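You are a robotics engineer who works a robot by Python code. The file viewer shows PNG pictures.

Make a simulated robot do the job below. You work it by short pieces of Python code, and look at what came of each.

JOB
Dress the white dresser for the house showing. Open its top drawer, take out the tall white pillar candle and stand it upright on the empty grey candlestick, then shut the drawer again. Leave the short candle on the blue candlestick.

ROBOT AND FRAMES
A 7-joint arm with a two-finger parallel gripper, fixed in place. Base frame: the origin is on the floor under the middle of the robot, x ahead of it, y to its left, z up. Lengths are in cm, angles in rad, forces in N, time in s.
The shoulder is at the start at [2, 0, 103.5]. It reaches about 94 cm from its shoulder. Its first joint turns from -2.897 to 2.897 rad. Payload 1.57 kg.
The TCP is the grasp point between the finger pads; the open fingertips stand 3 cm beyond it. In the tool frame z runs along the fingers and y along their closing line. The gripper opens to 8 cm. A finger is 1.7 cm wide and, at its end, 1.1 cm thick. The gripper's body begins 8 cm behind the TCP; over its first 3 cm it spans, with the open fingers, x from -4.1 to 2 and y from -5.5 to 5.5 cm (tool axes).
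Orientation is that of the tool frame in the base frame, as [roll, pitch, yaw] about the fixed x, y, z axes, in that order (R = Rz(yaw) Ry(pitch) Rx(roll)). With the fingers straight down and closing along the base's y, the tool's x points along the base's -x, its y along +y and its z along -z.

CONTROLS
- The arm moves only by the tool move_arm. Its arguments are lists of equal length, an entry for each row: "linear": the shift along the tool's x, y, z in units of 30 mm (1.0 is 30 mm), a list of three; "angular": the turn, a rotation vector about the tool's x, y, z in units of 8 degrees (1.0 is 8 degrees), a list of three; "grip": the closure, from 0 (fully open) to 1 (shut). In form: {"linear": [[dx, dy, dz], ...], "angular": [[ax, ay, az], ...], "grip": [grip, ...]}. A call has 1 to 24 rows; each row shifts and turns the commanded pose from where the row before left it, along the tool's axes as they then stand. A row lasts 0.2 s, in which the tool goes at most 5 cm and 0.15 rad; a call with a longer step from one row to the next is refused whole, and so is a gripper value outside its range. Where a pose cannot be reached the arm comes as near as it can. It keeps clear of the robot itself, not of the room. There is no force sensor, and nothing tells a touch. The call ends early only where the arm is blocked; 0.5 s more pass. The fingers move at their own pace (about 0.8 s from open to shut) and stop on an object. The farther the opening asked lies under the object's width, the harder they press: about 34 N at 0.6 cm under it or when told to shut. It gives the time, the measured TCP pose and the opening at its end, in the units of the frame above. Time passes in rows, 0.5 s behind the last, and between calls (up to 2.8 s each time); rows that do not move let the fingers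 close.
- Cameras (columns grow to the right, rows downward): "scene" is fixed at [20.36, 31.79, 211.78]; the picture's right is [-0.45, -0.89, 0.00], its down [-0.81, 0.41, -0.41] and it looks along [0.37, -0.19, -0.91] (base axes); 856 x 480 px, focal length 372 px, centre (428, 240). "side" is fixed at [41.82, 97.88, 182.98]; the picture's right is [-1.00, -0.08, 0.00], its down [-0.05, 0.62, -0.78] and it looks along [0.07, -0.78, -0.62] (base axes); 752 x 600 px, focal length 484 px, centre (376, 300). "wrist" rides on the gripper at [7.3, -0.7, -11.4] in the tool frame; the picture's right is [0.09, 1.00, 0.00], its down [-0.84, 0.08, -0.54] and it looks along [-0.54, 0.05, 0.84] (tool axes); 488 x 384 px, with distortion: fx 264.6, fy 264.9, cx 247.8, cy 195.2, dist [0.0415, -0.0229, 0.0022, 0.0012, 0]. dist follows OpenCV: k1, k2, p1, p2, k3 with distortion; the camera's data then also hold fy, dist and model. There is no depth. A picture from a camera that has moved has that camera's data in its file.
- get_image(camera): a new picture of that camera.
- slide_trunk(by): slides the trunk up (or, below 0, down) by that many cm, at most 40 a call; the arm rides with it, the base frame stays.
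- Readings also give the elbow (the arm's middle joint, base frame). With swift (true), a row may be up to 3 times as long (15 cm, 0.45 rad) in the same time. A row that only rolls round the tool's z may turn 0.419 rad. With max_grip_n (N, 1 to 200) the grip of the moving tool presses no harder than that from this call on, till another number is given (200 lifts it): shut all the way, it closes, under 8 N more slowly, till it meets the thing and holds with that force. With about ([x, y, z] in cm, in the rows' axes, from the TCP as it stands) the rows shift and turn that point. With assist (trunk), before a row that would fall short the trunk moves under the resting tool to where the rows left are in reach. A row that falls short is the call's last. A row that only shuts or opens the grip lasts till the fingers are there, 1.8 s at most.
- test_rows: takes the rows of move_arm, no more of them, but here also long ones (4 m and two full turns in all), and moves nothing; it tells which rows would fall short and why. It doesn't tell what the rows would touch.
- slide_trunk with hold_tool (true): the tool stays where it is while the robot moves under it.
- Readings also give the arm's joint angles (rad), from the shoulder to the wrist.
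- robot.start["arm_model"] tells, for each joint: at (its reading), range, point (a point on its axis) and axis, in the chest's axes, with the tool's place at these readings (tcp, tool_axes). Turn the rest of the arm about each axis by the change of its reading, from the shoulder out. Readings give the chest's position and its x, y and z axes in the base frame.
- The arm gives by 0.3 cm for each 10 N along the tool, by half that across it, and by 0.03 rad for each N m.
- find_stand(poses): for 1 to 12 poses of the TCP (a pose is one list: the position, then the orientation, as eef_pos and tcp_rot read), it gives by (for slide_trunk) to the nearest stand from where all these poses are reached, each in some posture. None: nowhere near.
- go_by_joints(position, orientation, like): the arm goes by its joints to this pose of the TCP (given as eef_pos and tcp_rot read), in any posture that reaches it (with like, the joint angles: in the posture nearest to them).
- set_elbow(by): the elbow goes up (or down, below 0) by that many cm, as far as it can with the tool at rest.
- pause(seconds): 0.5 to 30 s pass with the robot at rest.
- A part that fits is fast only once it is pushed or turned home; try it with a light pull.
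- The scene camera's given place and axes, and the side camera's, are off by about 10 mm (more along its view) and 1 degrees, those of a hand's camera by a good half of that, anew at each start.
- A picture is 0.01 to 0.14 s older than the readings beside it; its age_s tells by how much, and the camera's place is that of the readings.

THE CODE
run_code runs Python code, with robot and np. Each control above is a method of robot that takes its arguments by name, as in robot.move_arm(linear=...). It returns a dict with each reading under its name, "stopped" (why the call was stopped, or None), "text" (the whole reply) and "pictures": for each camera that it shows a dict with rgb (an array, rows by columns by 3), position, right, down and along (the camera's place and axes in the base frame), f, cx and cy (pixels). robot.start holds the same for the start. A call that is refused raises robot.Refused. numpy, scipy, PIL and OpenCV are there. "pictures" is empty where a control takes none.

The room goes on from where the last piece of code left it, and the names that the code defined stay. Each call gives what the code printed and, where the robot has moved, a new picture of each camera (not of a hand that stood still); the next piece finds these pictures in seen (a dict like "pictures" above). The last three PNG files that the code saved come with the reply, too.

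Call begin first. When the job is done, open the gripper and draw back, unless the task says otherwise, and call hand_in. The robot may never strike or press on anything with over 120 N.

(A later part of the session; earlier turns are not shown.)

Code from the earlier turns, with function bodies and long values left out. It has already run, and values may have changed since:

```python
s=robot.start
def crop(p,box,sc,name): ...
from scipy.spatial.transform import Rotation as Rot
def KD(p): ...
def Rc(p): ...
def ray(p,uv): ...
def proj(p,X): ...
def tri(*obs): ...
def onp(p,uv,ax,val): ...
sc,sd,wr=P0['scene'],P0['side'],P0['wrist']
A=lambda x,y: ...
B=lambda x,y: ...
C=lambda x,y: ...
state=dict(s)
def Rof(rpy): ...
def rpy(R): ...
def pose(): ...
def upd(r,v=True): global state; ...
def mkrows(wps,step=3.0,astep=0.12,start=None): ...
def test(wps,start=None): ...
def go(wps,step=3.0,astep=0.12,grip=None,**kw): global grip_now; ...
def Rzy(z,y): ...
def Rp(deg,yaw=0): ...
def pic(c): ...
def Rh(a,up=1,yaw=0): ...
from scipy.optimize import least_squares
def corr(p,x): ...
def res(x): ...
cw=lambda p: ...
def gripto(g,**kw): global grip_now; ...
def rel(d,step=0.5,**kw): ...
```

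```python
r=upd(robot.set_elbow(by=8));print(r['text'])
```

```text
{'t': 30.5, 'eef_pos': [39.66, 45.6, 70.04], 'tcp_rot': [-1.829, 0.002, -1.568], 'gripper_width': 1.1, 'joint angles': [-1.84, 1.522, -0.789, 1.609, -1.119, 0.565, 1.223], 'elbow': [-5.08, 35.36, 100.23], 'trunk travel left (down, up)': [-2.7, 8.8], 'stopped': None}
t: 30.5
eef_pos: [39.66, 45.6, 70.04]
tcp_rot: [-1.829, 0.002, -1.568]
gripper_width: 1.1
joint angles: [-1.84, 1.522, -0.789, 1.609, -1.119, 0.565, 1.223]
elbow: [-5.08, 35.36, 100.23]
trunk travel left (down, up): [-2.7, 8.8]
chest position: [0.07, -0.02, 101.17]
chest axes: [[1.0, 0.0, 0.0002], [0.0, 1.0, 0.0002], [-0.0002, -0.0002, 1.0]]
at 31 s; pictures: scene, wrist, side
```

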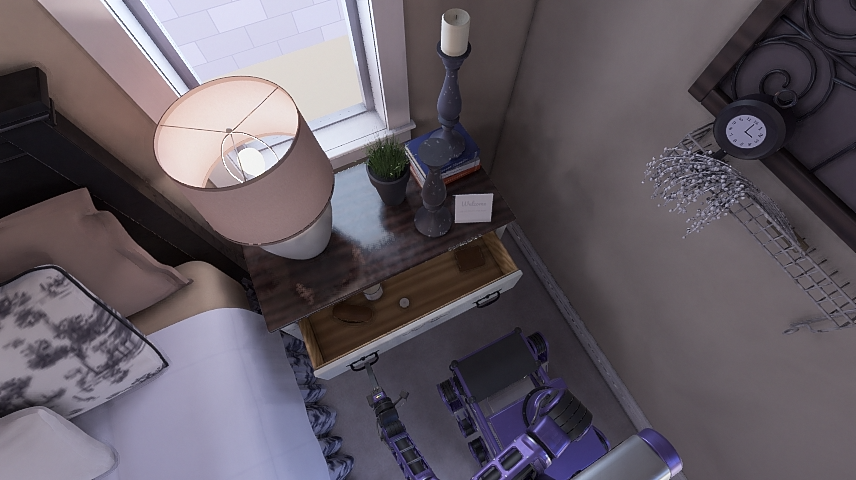

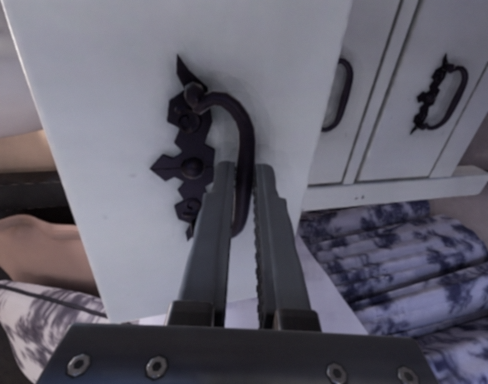

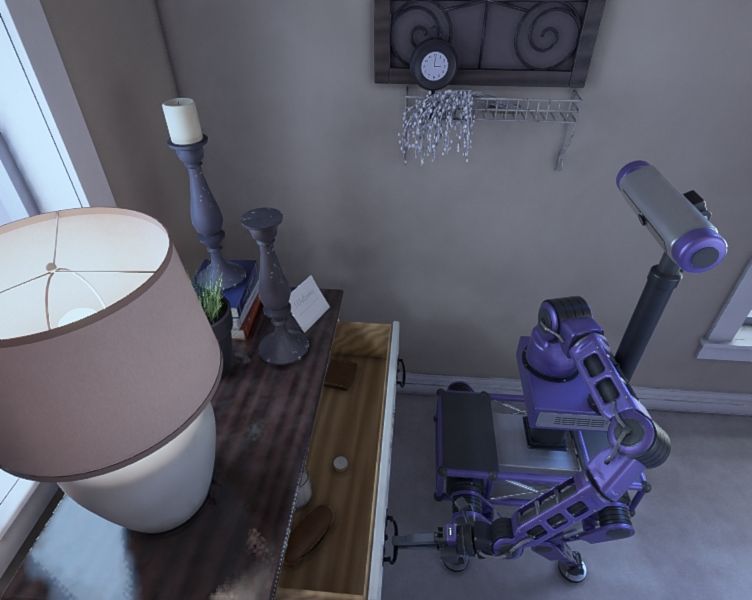

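```python
am=s['arm_model'];q0=np.array(am['at']);rng=np.array(am['range']);PT=np.array(am['point']);AX=np.array(am['axis']);AX=AX/np.linalg.norm(AX,axis=1)[:,None]
def fk(q,chest=None):
    ch=np.array(state['chest position'] if chest is None else chest)
    R=np.eye(3);t=np.zeros(3);pts=[]
    for i in range(7):
        pts.append(R@PT[i]+t+ch)
        Ri=Rot.from_rotvec(AX[i]*(q[i]-q0[i])).as_matrix()
        t=t+R@(PT[i]-Ri@PT[i]);R=R@Ri
    return R@np.array(am['tcp'])+t+ch,R@np.array(am['tool_axes']).T,np.array(pts)
def ik(p,R,qs,fix=None,chest=None):
    def f(q):
        a,b,_=fk(q,chest);o=[*(a-p),*(Rot.from_matrix(R.T@b).as_rotvec()*30),*((q-qs)*0.003)]
        if fix: o+= [(q[k]-v)*10 for k,v in fix.items()]
        return o
    r=least_squares(f,np.clip(qs,rng[:,0]+1e-3,rng[:,1]-1e-3),bounds=(rng[:,0],rng[:,1]));return r.x,np.linalg.norm(r.fun[:6])
qn=np.array(state['joint angles']);print(fk(qn))
p,R=pose()
for dx in (0,-10):
  qq=qn.copy()
  for j3 in (-0.8,-0.6,-0.4,-0.2,0,0.2):
    qq,e=ik(p+[dx,0,0],R,qq,{2:j3});print(dx,qq,round(e,2),fk(qq)[2][3])
for d in ([1,0,0],[-1,0,0],[-4,0,0]): test([(p+d,None)])
```

```text
(array([39.77, 45.48, 69.97]), array([[ 0.  , -0.26,  0.97],
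       [-1.  , -0.  ,  0.  ],
       [-0.  , -0.97, -0.26]]), array([[  2.07,  -0.02,  86.17],
       [  2.07,  -0.02, 101.17],
       [ -0.8 ,  10.37, 101.7 ],
       [ -5.06,  35.44, 100.4 ],
       [  1.74,  41.01,  92.58],
       [ 18.04,  45.4 ,  75.8 ],
       [ 24.8 ,  45.43,  73.99]]))
0 [-1.85  1.53 -0.8   1.61 -1.09  0.56  1.21] 0.0 [ -5.38  35.37 100.12]
0 [-1.71  1.41 -0.6   1.61 -1.36  0.74  1.32] 0.0 [ -0.79  35.93 104.  ]
0 [-1.55  1.33 -0.4   1.61 -1.54  0.91  1.34] 0.0 [  4.06  35.69 106.6 ]
0 [-1.4   1.28 -0.2   1.61 -1.69  1.08  1.34] 0.0 [  8.93  34.83 108.08]
0 [-1.24  1.27 -0.    1.61 -1.83  1.23  1.3 ] 0.0 [ 13.69  33.44 108.56]
0 [-1.08  1.28  0.2   1.61 -1.96  1.38  1.25] 0.0 [ 18.29  31.57 108.08]
-10 [-2.09  1.53 -0.8   1.69 -0.81  0.61  1.07] 0.0 [-13.72  32.52 100.3 ]
-10 [-1.94  1.4  -0.6   1.69 -1.13  0.78  1.25] 0.0 [ -9.03  34.25 104.49]
-10 [-1.78  1.31 -0.4   1.69 -1.34  0.96  1.33] 0.0 [ -3.91  35.14 107.26]
-10 [-1.61  1.26 -0.2   1.69 -1.5   1.13  1.36] 0.0 [  1.32  35.34 108.81]
-10 [-1.44  1.24 -0.    1.69 -1.64  1.29  1.36] 0.0 [  6.54  34.95 109.31]
-10 [-1.28  1.26  0.2   1.69 -1.78  1.45  1.34] 0.0 [ 11.69  34.01 108.81]
every row is in reach
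every row is in reach
every row is in reach
at 31 s; pictures: scene, wrist, side
```

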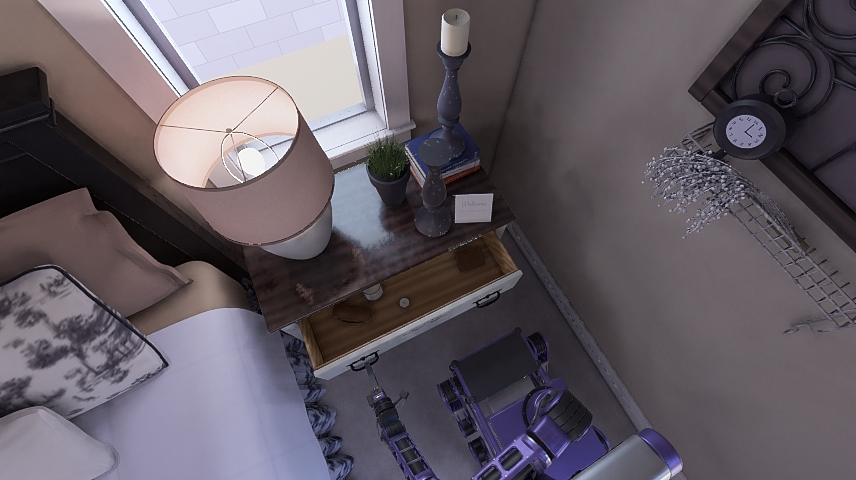

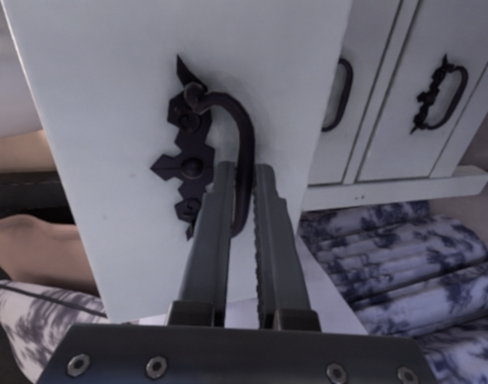

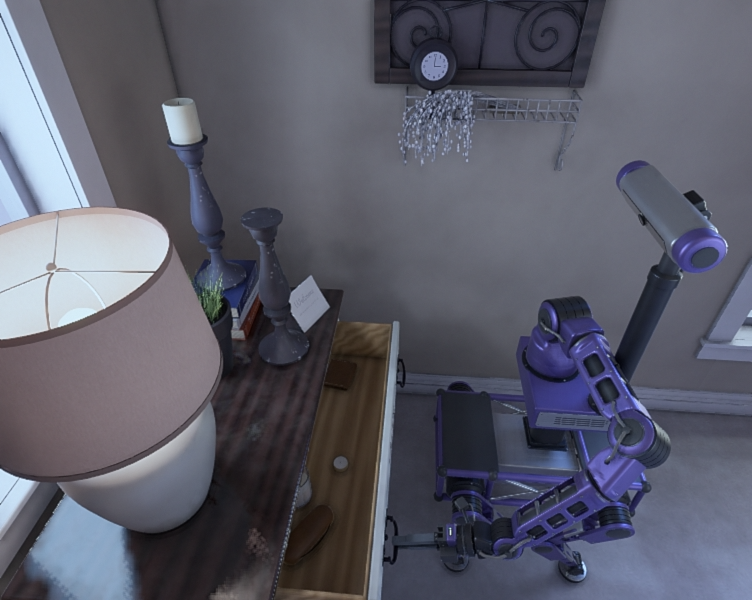

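```python
for a in (0.1,0.3,1.0,-0.3):
    print(a,robot.test_rows(linear=[[0,0,0]],angular=[[0,0,a/np.radians(8)]],grip=[1])['text'])
print(robot.find_stand(poses=[[*(p+[-12,0,0]),*state['tcp_rot']],[*p,*state['tcp_rot']]])['text'])
```

```text
0.1 every row is in reach
0.3 every row is in reach
1.0 every row is in reach
-0.3 every row is in reach
by: 0.0
at 31 s; pictures: scene, wrist, side
```

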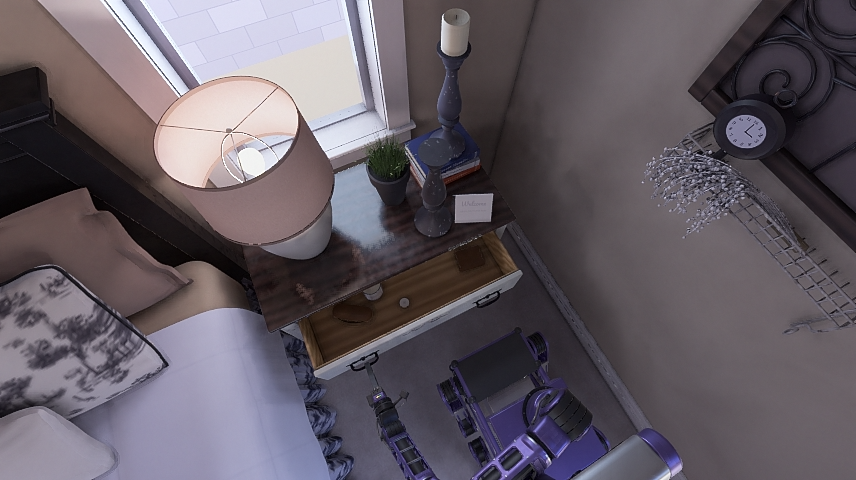

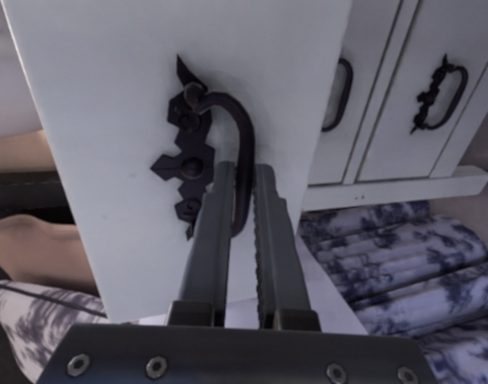

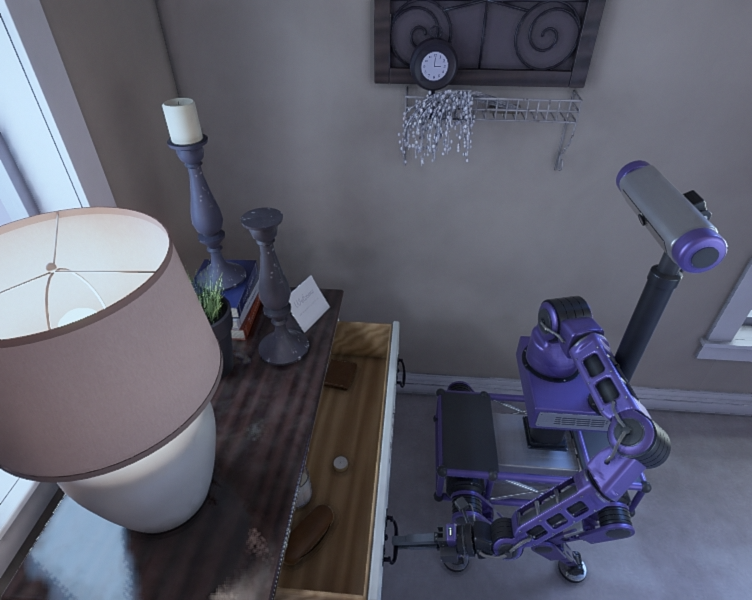

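```python
r=rel([2.5,0,0],step=0.5);print(r['text'])
r=upd(robot.set_elbow(by=8));print(r['text'])
```

```text
{'t': 31.9, 'eef_pos': [42.11, 45.51, 69.95], 'tcp_rot': [-1.831, 0.0, -1.568], 'gripper_width': 1.1, 'joint angles': [-1.796, 1.541, -0.815, 1.576, -1.138, 0.536, 1.225], 'elbow': [-3.39, 35.56, 99.93], 'trunk travel left (down, up)': [-2.7, 8.8], 'stopped': None}
t: 31.9
eef_pos: [42.11, 45.51, 69.95]
tcp_rot: [-1.831, 0.0, -1.568]
gripper_width: 1.1
joint angles: [-1.796, 1.541, -0.815, 1.576, -1.138, 0.536, 1.225]
elbow: [-3.39, 35.56, 99.93]
joints allow a turn about the tool's z of: [0.349, -4.189]
trunk travel left (down, up): [-2.7, 8.8]
chest position: [0.07, -0.02, 101.17]
chest axes: [[1.0, 0.0, 0.0001], [0.0, 1.0, 0.0001], [-0.0001, -0.0001, 1.0]]
{'t': 33.0, 'eef_pos': [42.12, 45.5, 69.94], 'tcp_rot': [-1.829, 0.002, -1.566], 'gripper_width': 1.1, 'joint angles': [-1.796, 1.545, -0.815, 1.576, -1.138, 0.536, 1.227], 'elbow': [-3.25, 35.59, 99.73], 'trunk travel left (down, up)': [-2.7, 8.8], 'stopped': None}
t: 33.0
eef_pos: [42.12, 45.5, 69.94]
tcp_rot: [-1.829, 0.002, -1.566]
gripper_width: 1.1
joint angles: [-1.796, 1.545, -0.815, 1.576, -1.138, 0.536, 1.227]
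elbow: [-3.25, 35.59, 99.73]
trunk travel left (down, up): [-2.7, 8.8]
chest position: [0.06, -0.02, 101.17]
chest axes: [[1.0, 0.0, 0.0002], [0.0, 1.0, 0.0001], [-0.0002, -0.0001, 1.0]]
at 33 s; pictures: scene, wrist, side
```

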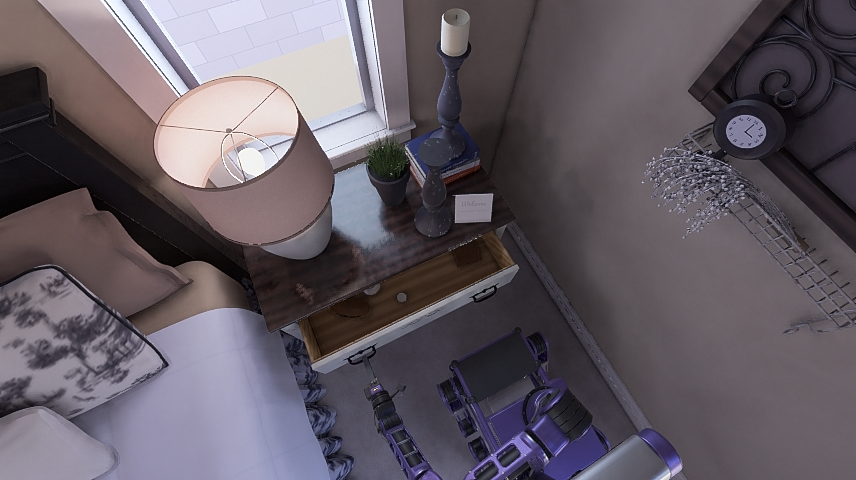

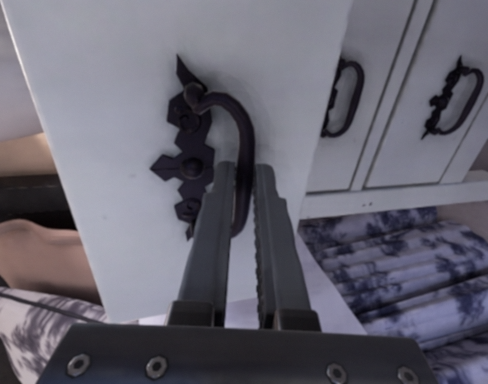

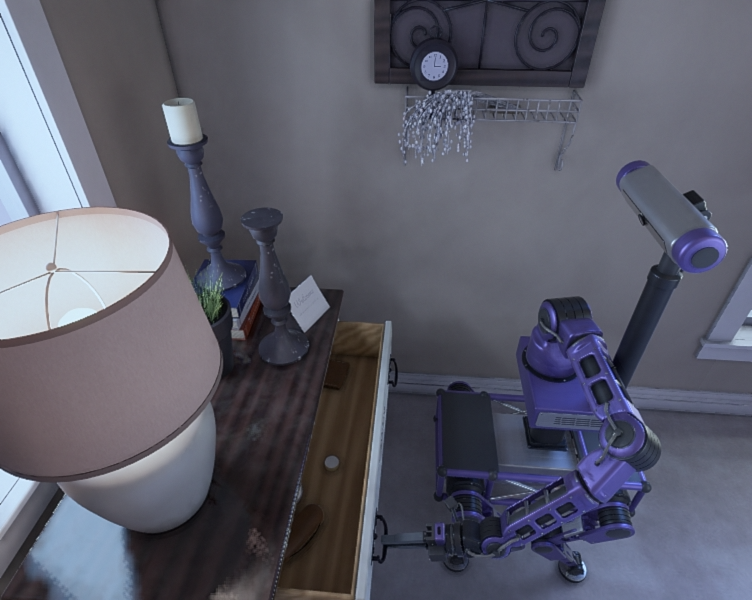

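```python
gripto(0.66)
p,R=pose(); bar_now=p+1.6*R[:,2]; print('bar',bar_now)
r=go([(p-2.6*R[:,2],None)],step=0.6);print(r['text'])
W=pic('wrist');crop(W,(120,60,380,330),4,'a.png')
```

```text
{'t': 33.8, 'eef_pos': [42.42, 45.51, 70.09], 'tcp_rot': [-1.831, 0.002, -1.566], 'gripper_width': 2.69, 'joint angles': [-1.794, 1.545, -0.82, 1.574, -1.138, 0.531, 1.225], 'elbow': [-3.26, 35.89, 99.74], 'trunk travel left (down, up)': [-2.7, 8.8], 'stopped': None}
bar [43.97 45.52 69.68]
{'t': 35.1, 'eef_pos': [39.98, 45.44, 70.74], 'tcp_rot': [-1.831, 0.0, -1.566], 'gripper_width': 2.69, 'joint angles': [-1.845, 1.51, -0.803, 1.625, -1.122, 0.552, 1.22], 'elbow': [-5.57, 35.33, 101.06], 'trunk travel left (down, up)': [-1.9, 9.6], 'stopped': None}
t: 35.1
eef_pos: [39.98, 45.44, 70.74]
tcp_rot: [-1.831, 0.0, -1.566]
gripper_width: 2.69
joint angles: [-1.845, 1.51, -0.803, 1.625, -1.122, 0.552, 1.22]
elbow: [-5.57, 35.33, 101.06]
joints allow a turn about the tool's z of: [0.0, -4.189]
trunk travel left (down, up): [-1.9, 9.6]
chest position: [0.07, -0.01, 101.17]
chest axes: [[1.0, 0.0, 0.0001], [0.0, 1.0, 0.0], [-0.0001, 0.0, 1.0]]
at 35 s; pictures: scene, wrist, side, a.png
```

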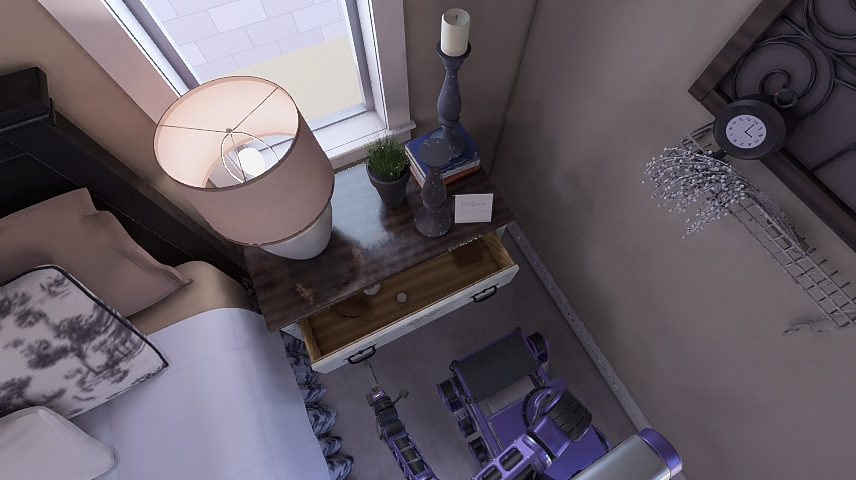

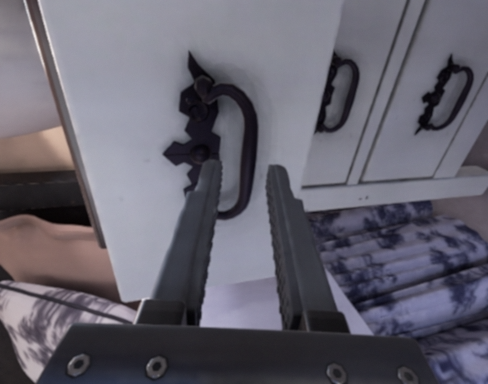

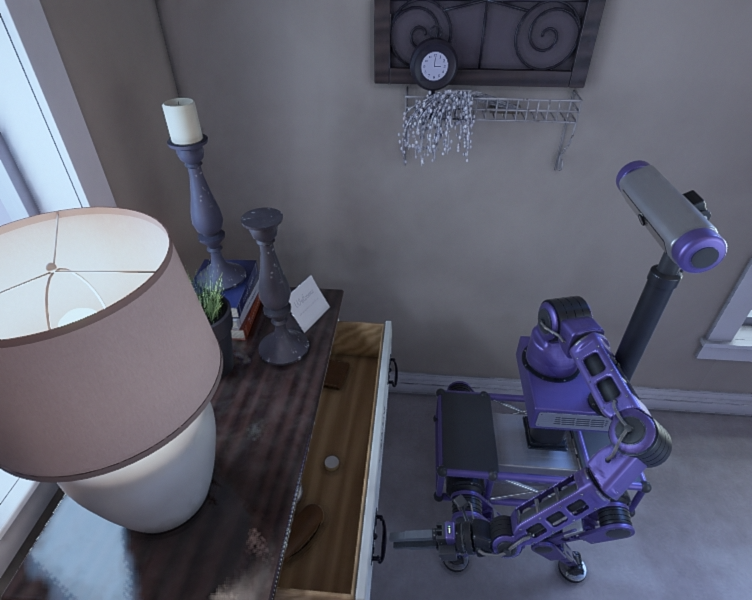

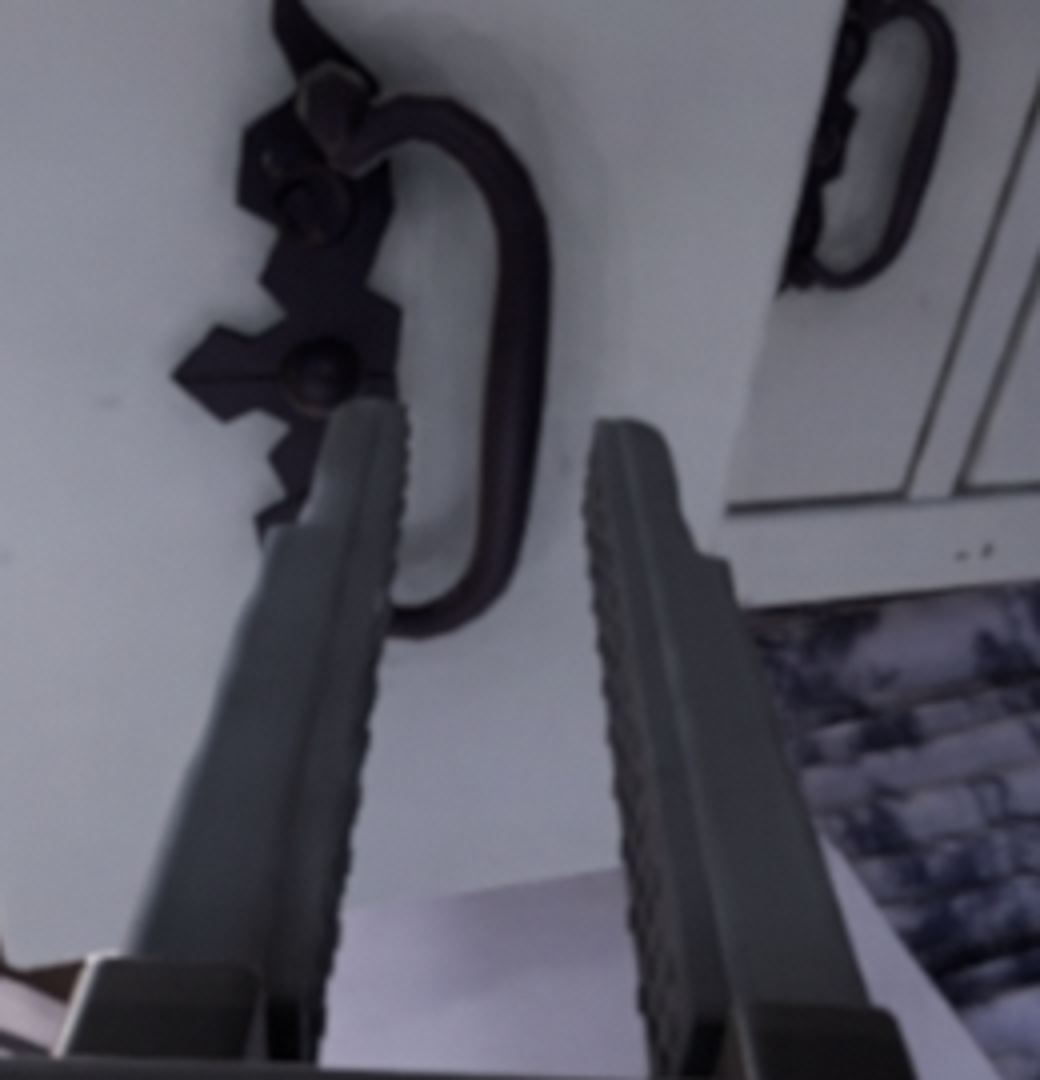

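```python
p,R=pose()
Rz=lambda a:Rot.from_rotvec([0,0,a]).as_matrix()
r=go([(p,R@Rz(-0.4))],astep=0.1);print(r['text'])
r=upd(robot.set_elbow(by=7));print(r['text'])
```

```text
{'t': 36.4, 'eef_pos': [39.98, 45.62, 70.88], 'tcp_rot': [-1.854, -0.383, -1.465], 'gripper_width': 2.69, 'joint angles': [-1.805, 1.473, -0.747, 1.616, -1.196, 0.607, 0.852], 'elbow': [-4.24, 35.69, 102.02], 'trunk travel left (down, up)': [-2.7, 8.8], 'stopped': None}
t: 36.4
eef_pos: [39.98, 45.62, 70.88]
tcp_rot: [-1.854, -0.383, -1.465]
gripper_width: 2.69
joint angles: [-1.805, 1.473, -0.747, 1.616, -1.196, 0.607, 0.852]
elbow: [-4.24, 35.69, 102.02]
joints allow a turn about the tool's z of: [0.175, -3.84]
trunk travel left (down, up): [-2.7, 8.8]
chest position: [0.08, -0.01, 101.17]
chest axes: [[1.0, 0.0, 0.0], [0.0, 1.0, 0.0], [0.0, 0.0, 1.0]]
{'t': 37.8, 'eef_pos': [39.87, 45.46, 70.84], 'tcp_rot': [-1.854, -0.382, -1.465], 'gripper_width': 2.69, 'joint angles': [-1.405, 1.26, -0.218, 1.623, -1.686, 1.061, 0.934], 'elbow': [8.44, 34.73, 108.22], 'trunk travel left (down, up)': [-2.7, 8.8], 'stopped': None}
t: 37.8
eef_pos: [39.87, 45.46, 70.84]
tcp_rot: [-1.854, -0.382, -1.465]
gripper_width: 2.69
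joint angles: [-1.405, 1.26, -0.218, 1.623, -1.686, 1.061, 0.934]
elbow: [8.44, 34.73, 108.22]
trunk travel left (down, up): [-2.7, 8.8]
chest position: [0.03, 0.01, 101.02]
chest axes: [[1.0, 0.0, 0.0], [0.0, 1.0, 0.0001], [0.0, -0.0001, 1.0]]
at 38 s; pictures: scene, wrist, side
```

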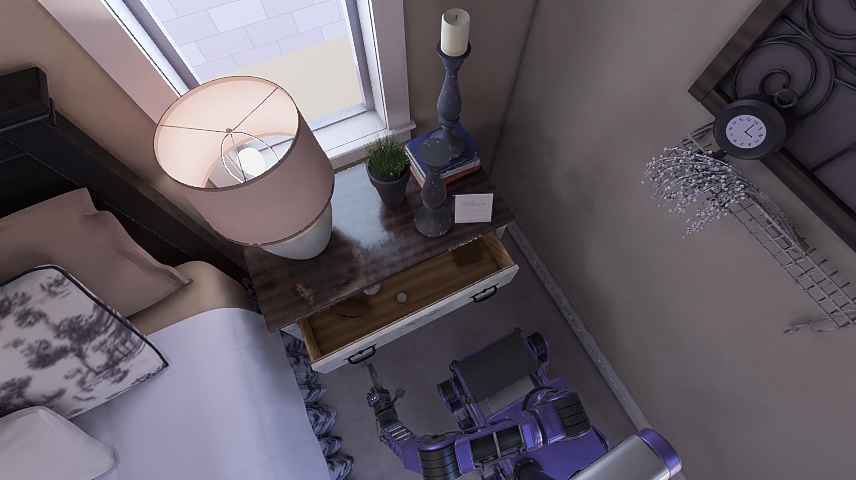

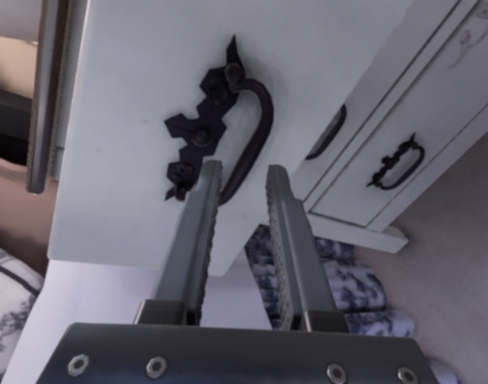

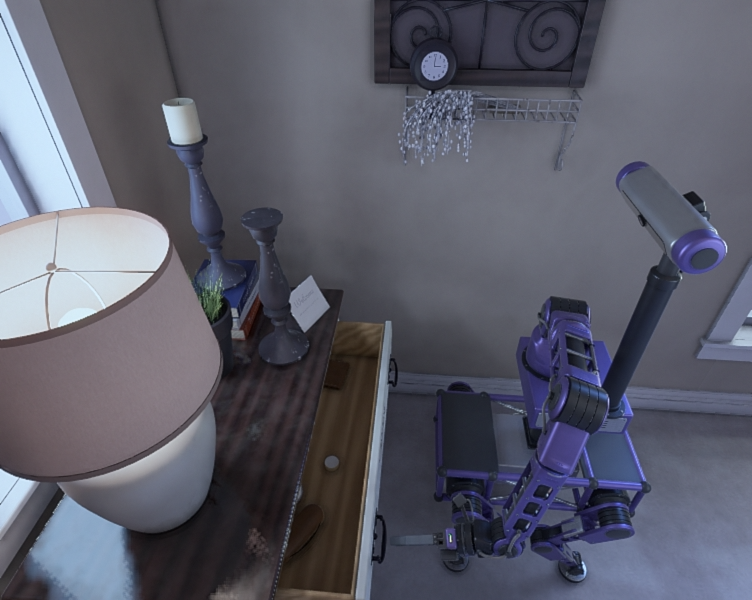

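```python
Rg=Rh(15,1)
p,R=pose()
pp=bar_now-6.5*Rg[:,2]
r=go([(pp,R),(pp,R@Rz(-1.4)),(pp,Rg)],astep=0.14,step=1.0);print(r['text'])
test([(bar_now-1.6*Rg[:,2],Rg),(bar_now-1.6*Rg[:,2]-[15,0,0],Rg)])
W10=pic('wrist');print(proj(cw(W10),bar_now)*2.4);crop(W10,(0,0,488,384),2.4,'a.png')
```

```text
{'t': 42.7, 'eef_pos': [37.7, 45.44, 71.27], 'tcp_rot': [1.832, 0.003, 1.582], 'gripper_width': 2.69, 'joint angles': [-1.491, 1.25, -0.267, 1.663, -1.627, 1.03, -1.799], 'elbow': [5.76, 35.29, 109.02], 'trunk travel left (down, up)': [-1.8, 9.7], 'stopped': None}
t: 42.7
eef_pos: [37.7, 45.44, 71.27]
tcp_rot: [1.832, 0.003, 1.582]
gripper_width: 2.69
joint angles: [-1.491, 1.25, -0.267, 1.663, -1.627, 1.03, -1.799]
elbow: [5.76, 35.29, 109.02]
joints allow a turn about the tool's z of: [4.887, -1.047]
trunk travel left (down, up): [-1.8, 9.7]
chest position: [0.03, 0.03, 101.02]
chest axes: [[1.0, 0.0, 0.0], [0.0, 1.0, -0.0001], [0.0, 0.0001, 1.0]]
every row is in reach
[597.71 362.81]
at 43 s; pictures: scene, wrist, side, a.png
```

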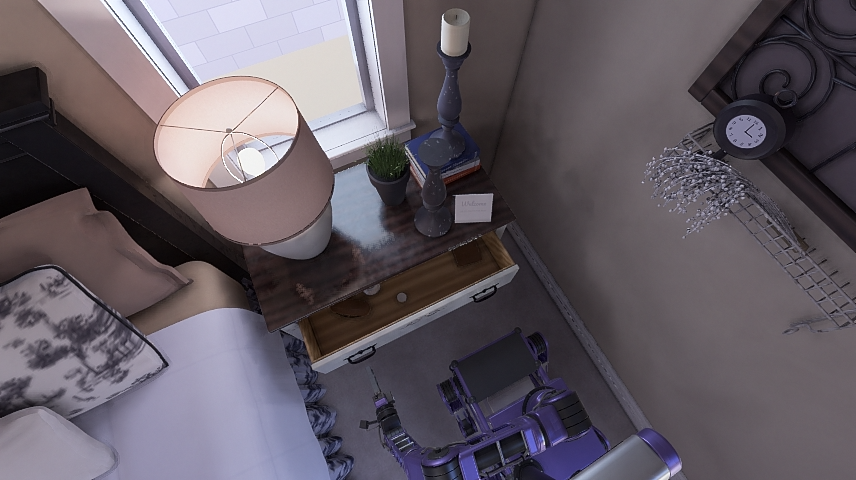

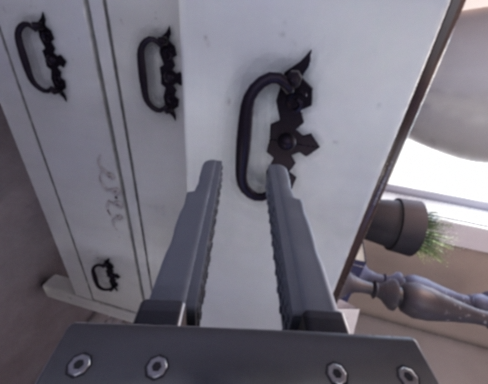

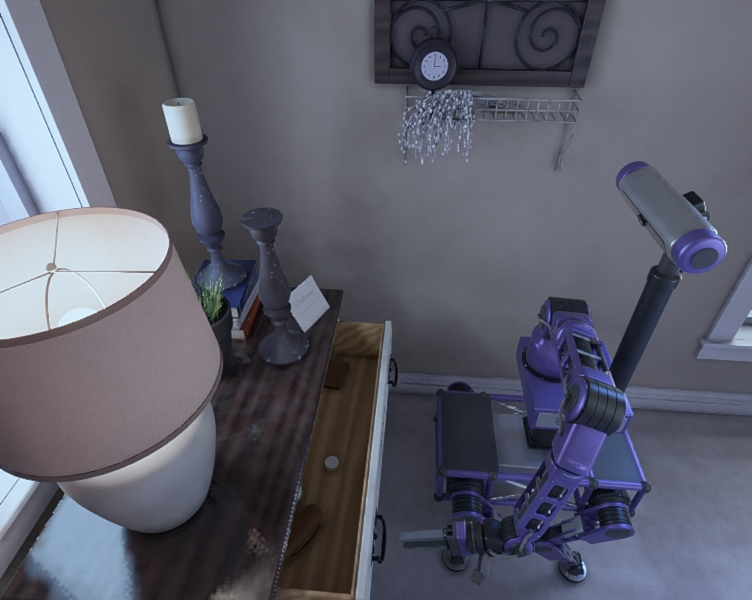

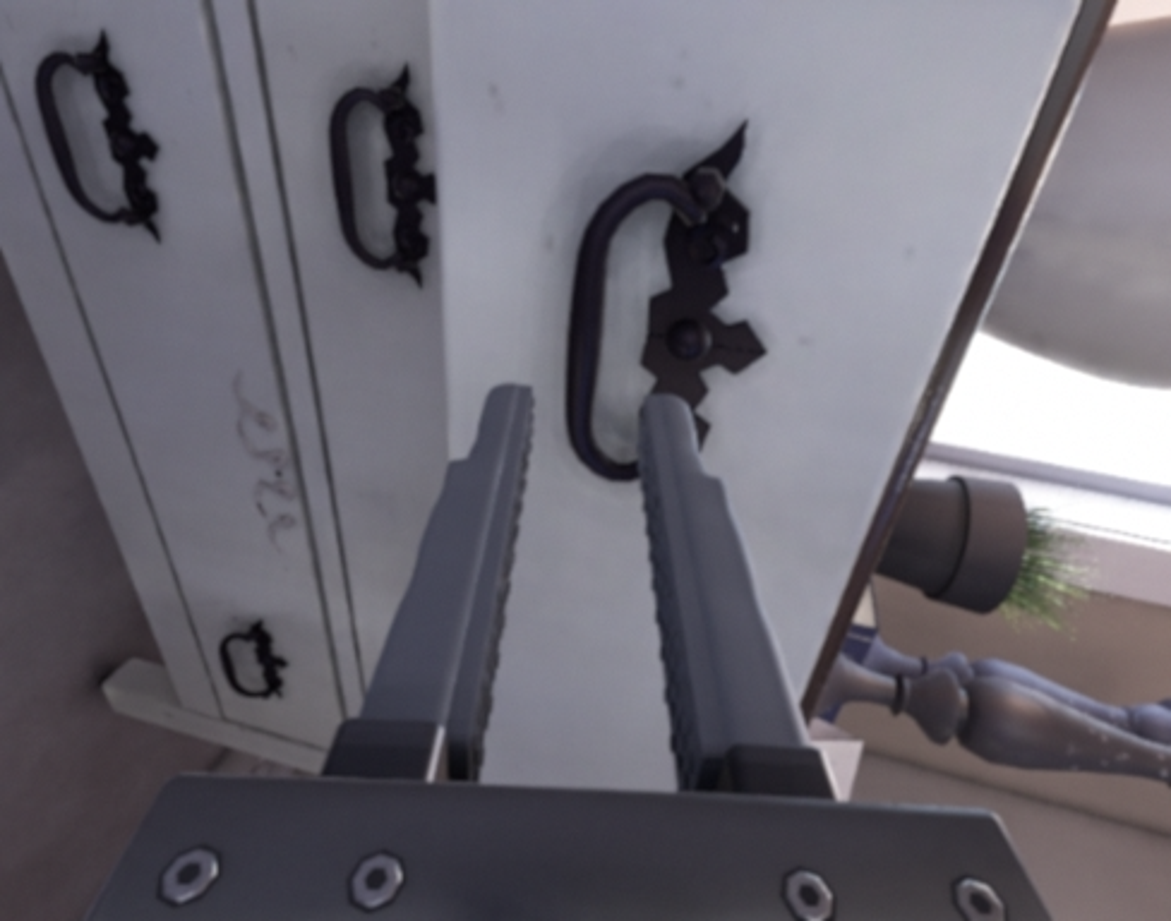

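```python
bar2=bar_now+[0,0,-0.15]
go([(bar2-1.65*Rg[:,2],Rg)],step=0.7)
W=pic('wrist');crop(W,(120,60,380,330),4,'a.png')
gripto(1.0)
W11=pic('wrist');crop(W11,(120,60,380,330),4,'b.png')
```

```text
{'t': 44.6, 'eef_pos': [42.28, 45.55, 70.04], 'tcp_rot': [1.832, 0.0, 1.569], 'gripper_width': 2.69, 'joint angles': [-1.417, 1.307, -0.3, 1.571, -1.66, 0.983, -1.817], 'elbow': [8.76, 35.19, 106.95], 'trunk travel left (down, up)': [-1.8, 9.7], 'stopped': None}
{'t': 45.3, 'eef_pos': [42.3, 45.65, 69.91], 'tcp_rot': [1.833, 0.0, 1.571], 'gripper_width': 1.09, 'joint angles': [-1.417, 1.307, -0.298, 1.571, -1.66, 0.981, -1.817], 'elbow': [8.76, 35.19, 106.95], 'trunk travel left (down, up)': [-2.6, 8.9], 'stopped': None}
at 45 s; pictures: scene, wrist, side, a.png, b.png
```

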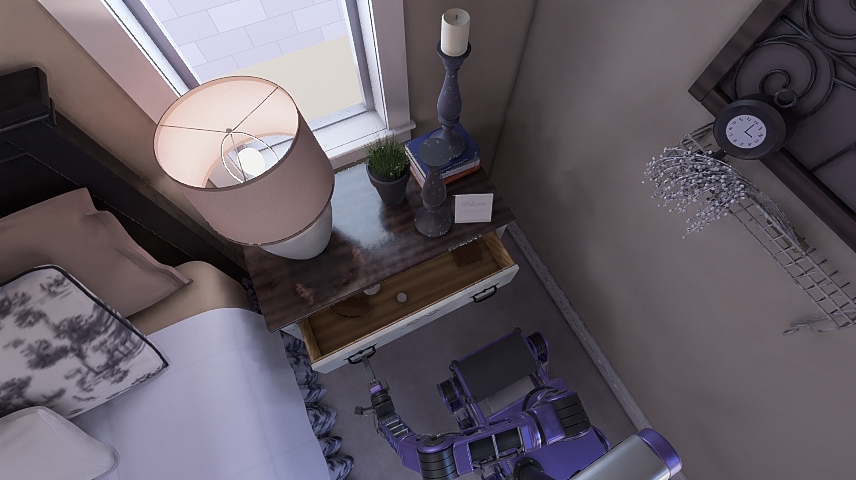

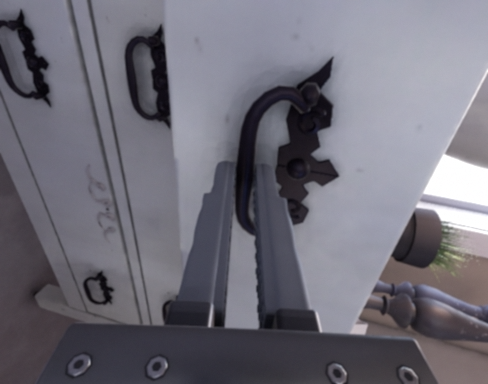

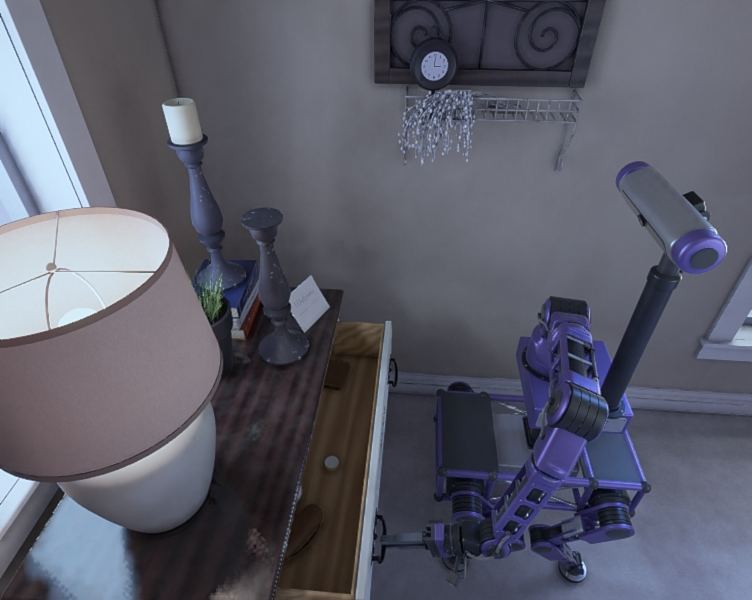

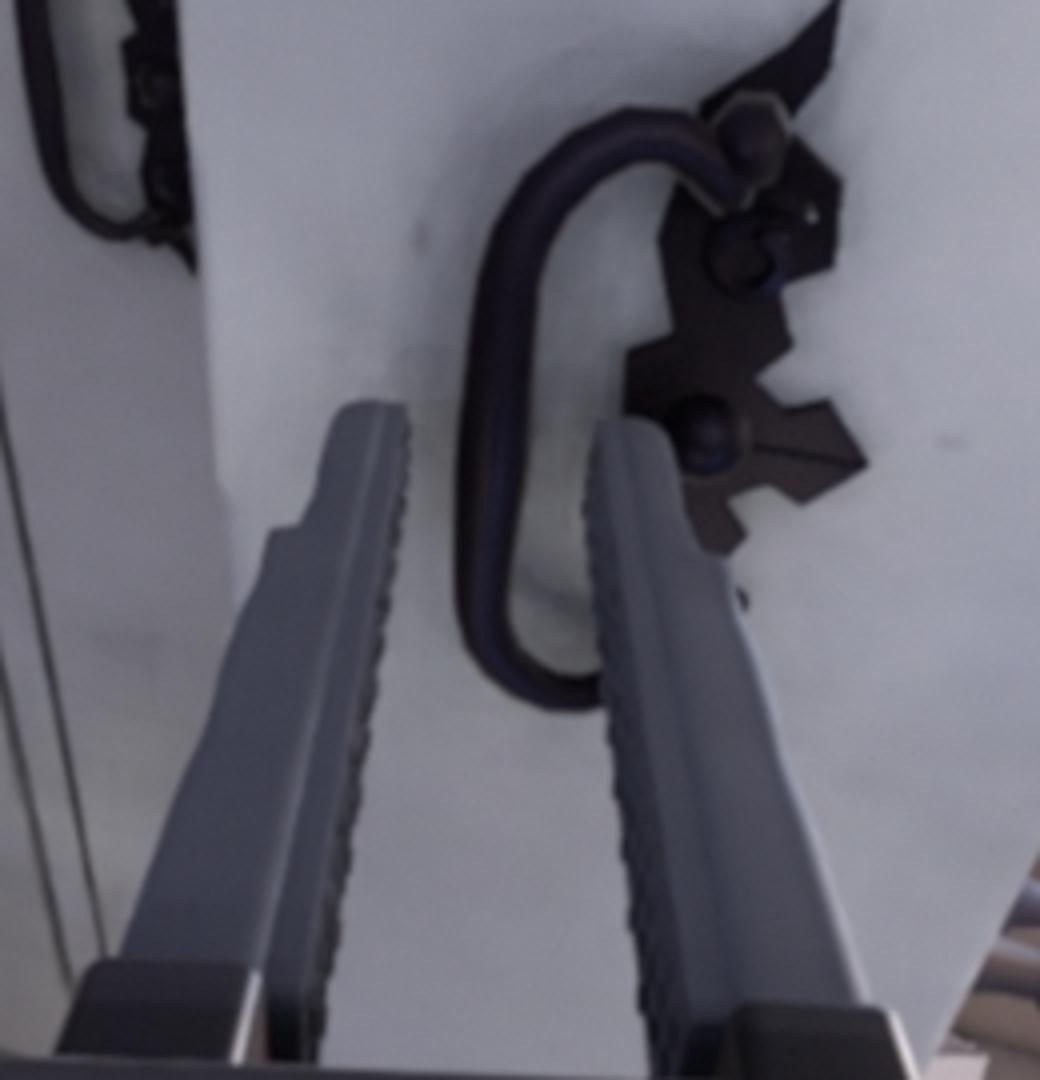

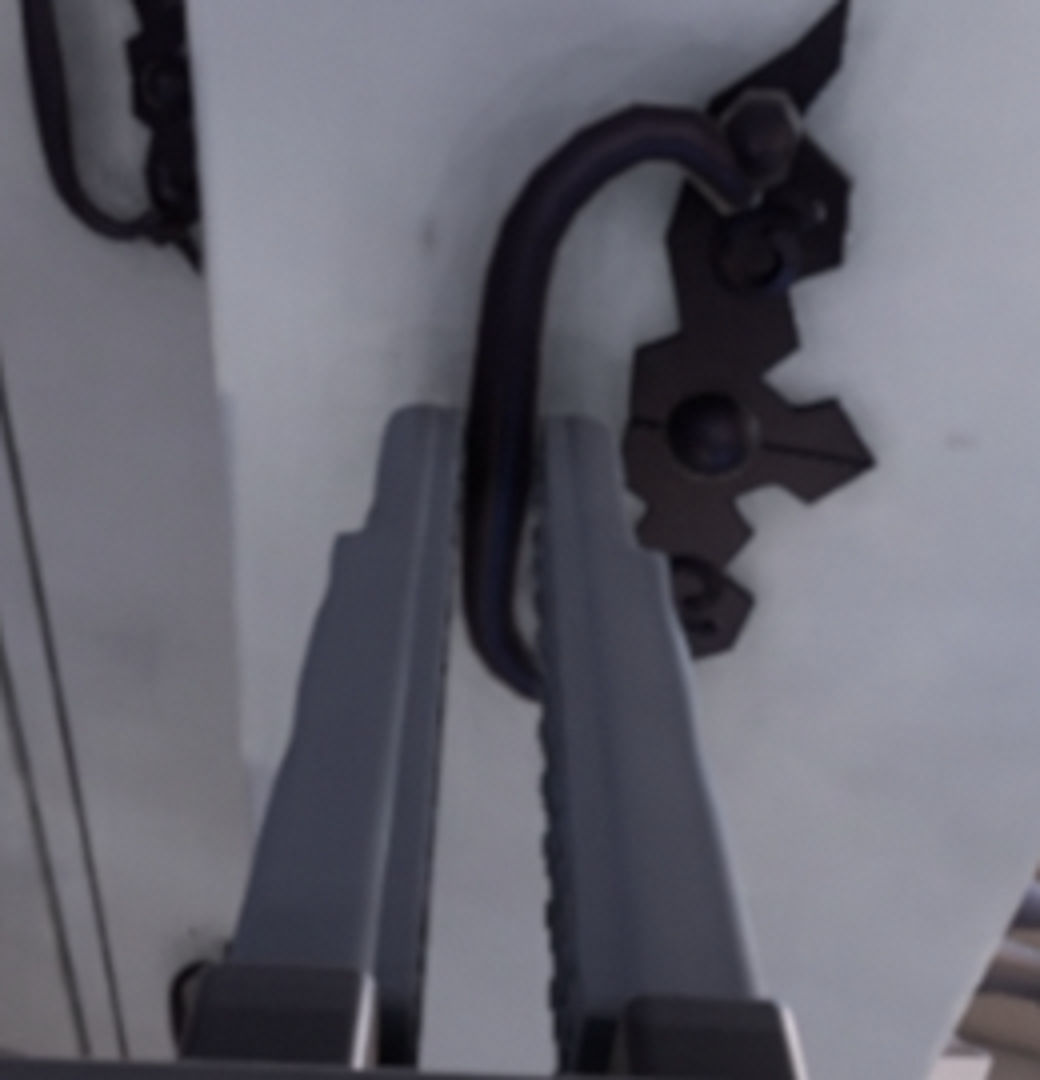

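```python
def pull(n,d=1.5):
  for i in range(n):
    x0=pose()[0][0]
    r=rel([-d,0,0],step=0.5)
    if r['stopped'] or x0-pose()[0][0]<d-0.45 or state['gripper_width']<0.9: print('lag');break
pull(7)
```

```text
{'t': 46.3, 'eef_pos': [41.15, 45.56, 70.21], 'tcp_rot': [1.833, 0.0, 1.569], 'gripper_width': 1.09, 'joint angles': [-1.436, 1.297, -0.29, 1.59, -1.648, 0.995, -1.813], 'elbow': [7.71, 35.03, 107.38], 'trunk travel left (down, up)': [-2.6, 8.9], 'stopped': None}
{'t': 47.3, 'eef_pos': [39.74, 45.56, 70.05], 'tcp_rot': [1.828, 0.0, 1.569], 'gripper_width': 1.09, 'joint angles': [-1.457, 1.293, -0.279, 1.606, -1.632, 1.016, -1.806], 'elbow': [6.82, 35.33, 107.32], 'trunk travel left (down, up)': [-2.6, 8.9], 'stopped': None}
{'t': 48.3, 'eef_pos': [38.17, 45.47, 70.07], 'tcp_rot': [1.829, 0.0, 1.567], 'gripper_width': 1.09, 'joint angles': [-1.478, 1.286, -0.265, 1.623, -1.614, 1.035, -1.803], 'elbow': [6.17, 35.46, 108.07], 'trunk travel left (down, up)': [-2.6, 8.9], 'stopped': None}
{'t': 49.3, 'eef_pos': [36.69, 45.49, 70.05], 'tcp_rot': [1.829, 0.0, 1.567], 'gripper_width': 1.09, 'joint angles': [-1.499, 1.279, -0.251, 1.639, -1.599, 1.052, -1.798], 'elbow': [5.32, 35.25, 108.4], 'trunk travel left (down, up)': [-2.6, 8.9], 'stopped': None}
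{'t': 50.3, 'eef_pos': [35.25, 45.53, 70.1], 'tcp_rot': [1.83, 0.0, 1.568], 'gripper_width': 1.09, 'joint angles': [-1.52, 1.272, -0.237, 1.655, -1.58, 1.07, -1.796], 'elbow': [4.41, 35.43, 108.35], 'trunk travel left (down, up)': [-2.6, 8.9], 'stopped': None}
{'t': 51.2, 'eef_pos': [33.71, 45.57, 70.1], 'tcp_rot': [1.826, -0.001, 1.568], 'gripper_width': 1.09, 'joint angles': [-1.541, 1.269, -0.223, 1.663, -1.56, 1.093, -1.792], 'elbow': [3.91, 35.49, 108.59], 'trunk travel left (down, up)': [-2.6, 8.9], 'stopped': None}
{'t': 52.1, 'eef_pos': [32.07, 45.59, 70.09], 'tcp_rot': [1.826, -0.001, 1.568], 'gripper_width': 1.09, 'joint angles': [-1.564, 1.264, -0.208, 1.676, -1.539, 1.114, -1.789], 'elbow': [3.08, 35.29, 108.72], 'trunk travel left (down, up)': [-2.6, 8.9], 'stopped': None}
at 52 s; pictures: scene, wrist, side
```

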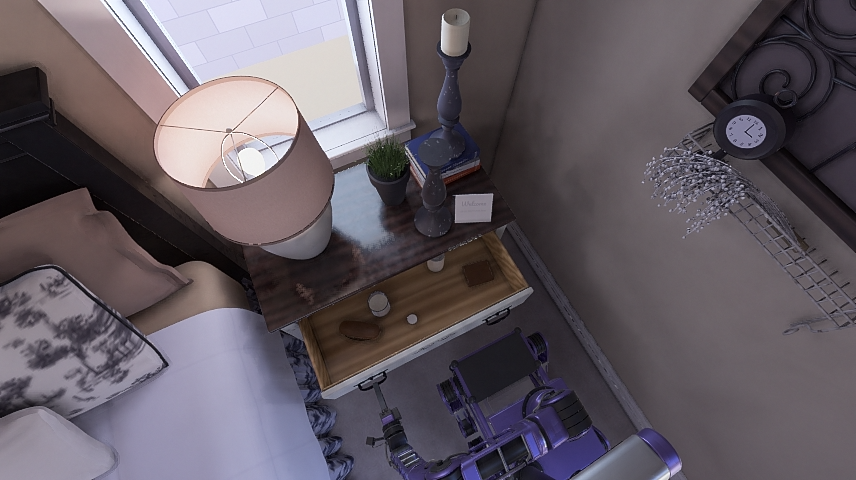

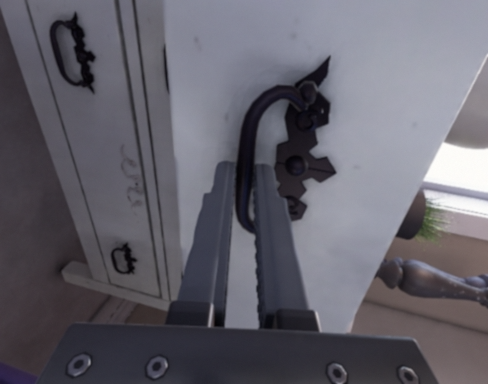

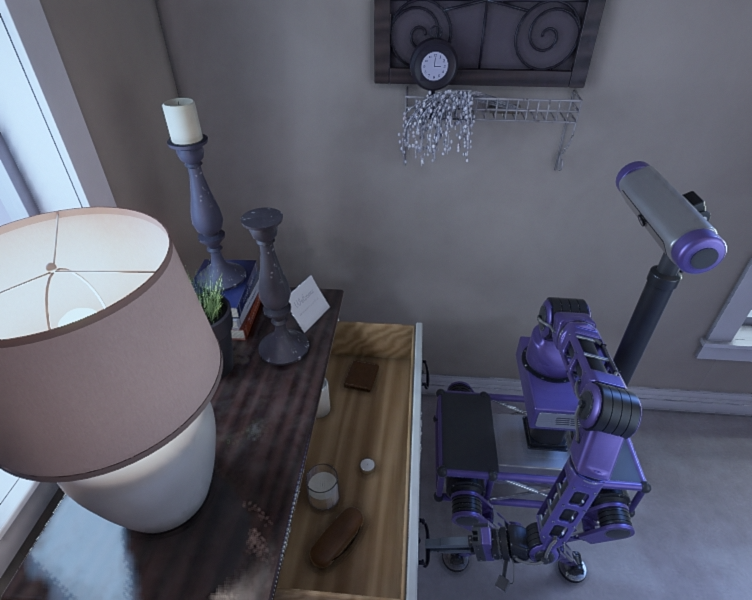

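```python
crop(seen['scene'],(290,210,540,410),4.5,'a.png');crop(seen['side'],(260,300,450,600),3.5,'b.png')
print(onp(sc,(436,264),2,65),onp(sd,(321,410),2,65), tri((sc,(412,319)),(sd,(367,464))))
```

```text
[68.11  3.68 65.  ] [66.37  5.5  65.  ] (array([51.11, 23.03, 65.81]), [array([0.3, 1.5]), array([-2. , -0.8])])
at 52 s; pictures: a.png, b.png
```

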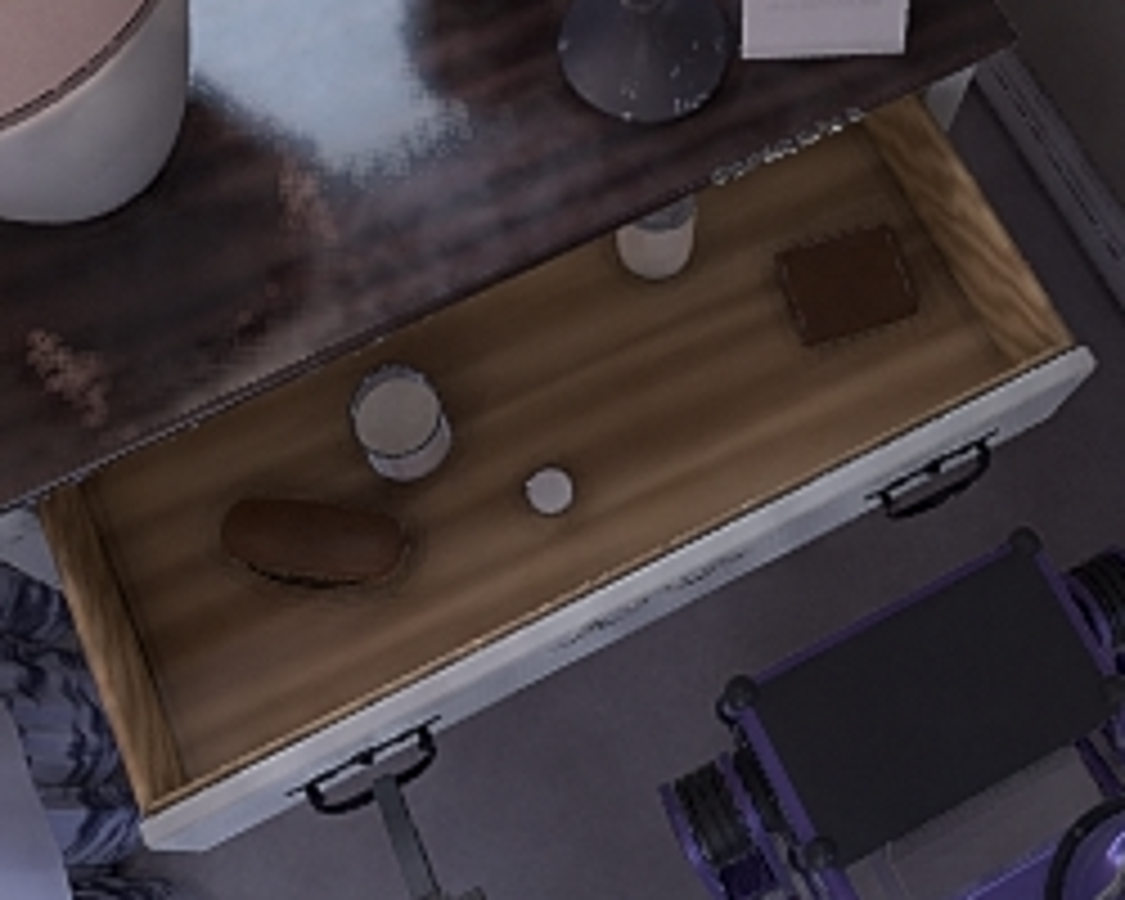

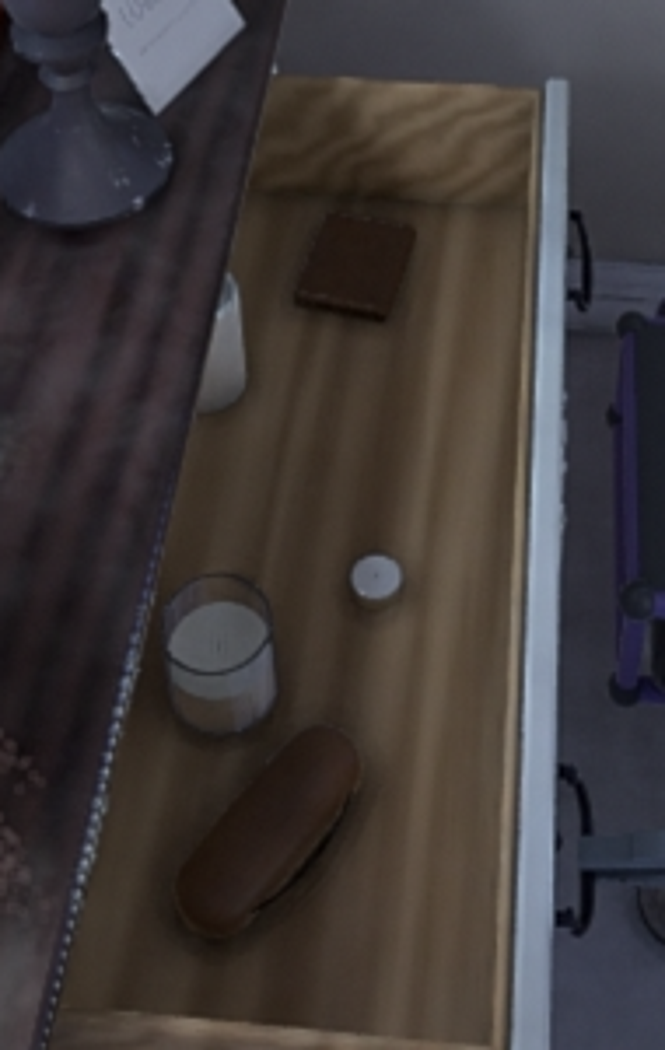

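```python
print(tri((sc,(517.3,330.2)),(sd,(440,392.3))),tri((sc,(453.8,363.8)),(sd,(442.9,470.6))))
test([(pose()[0]-[11,0,0],None)])
```

```text
(array([ 29.48, -15.31,  52.82]), [array([0.3, 1.3]), array([-1.5, -0.6])]) (array([29.49, 15.21, 53.17]), [array([0.4, 2.1]), array([-2.6, -1. ])])
every row is in reach
at 52 s; pictures: scene, wrist, side
```

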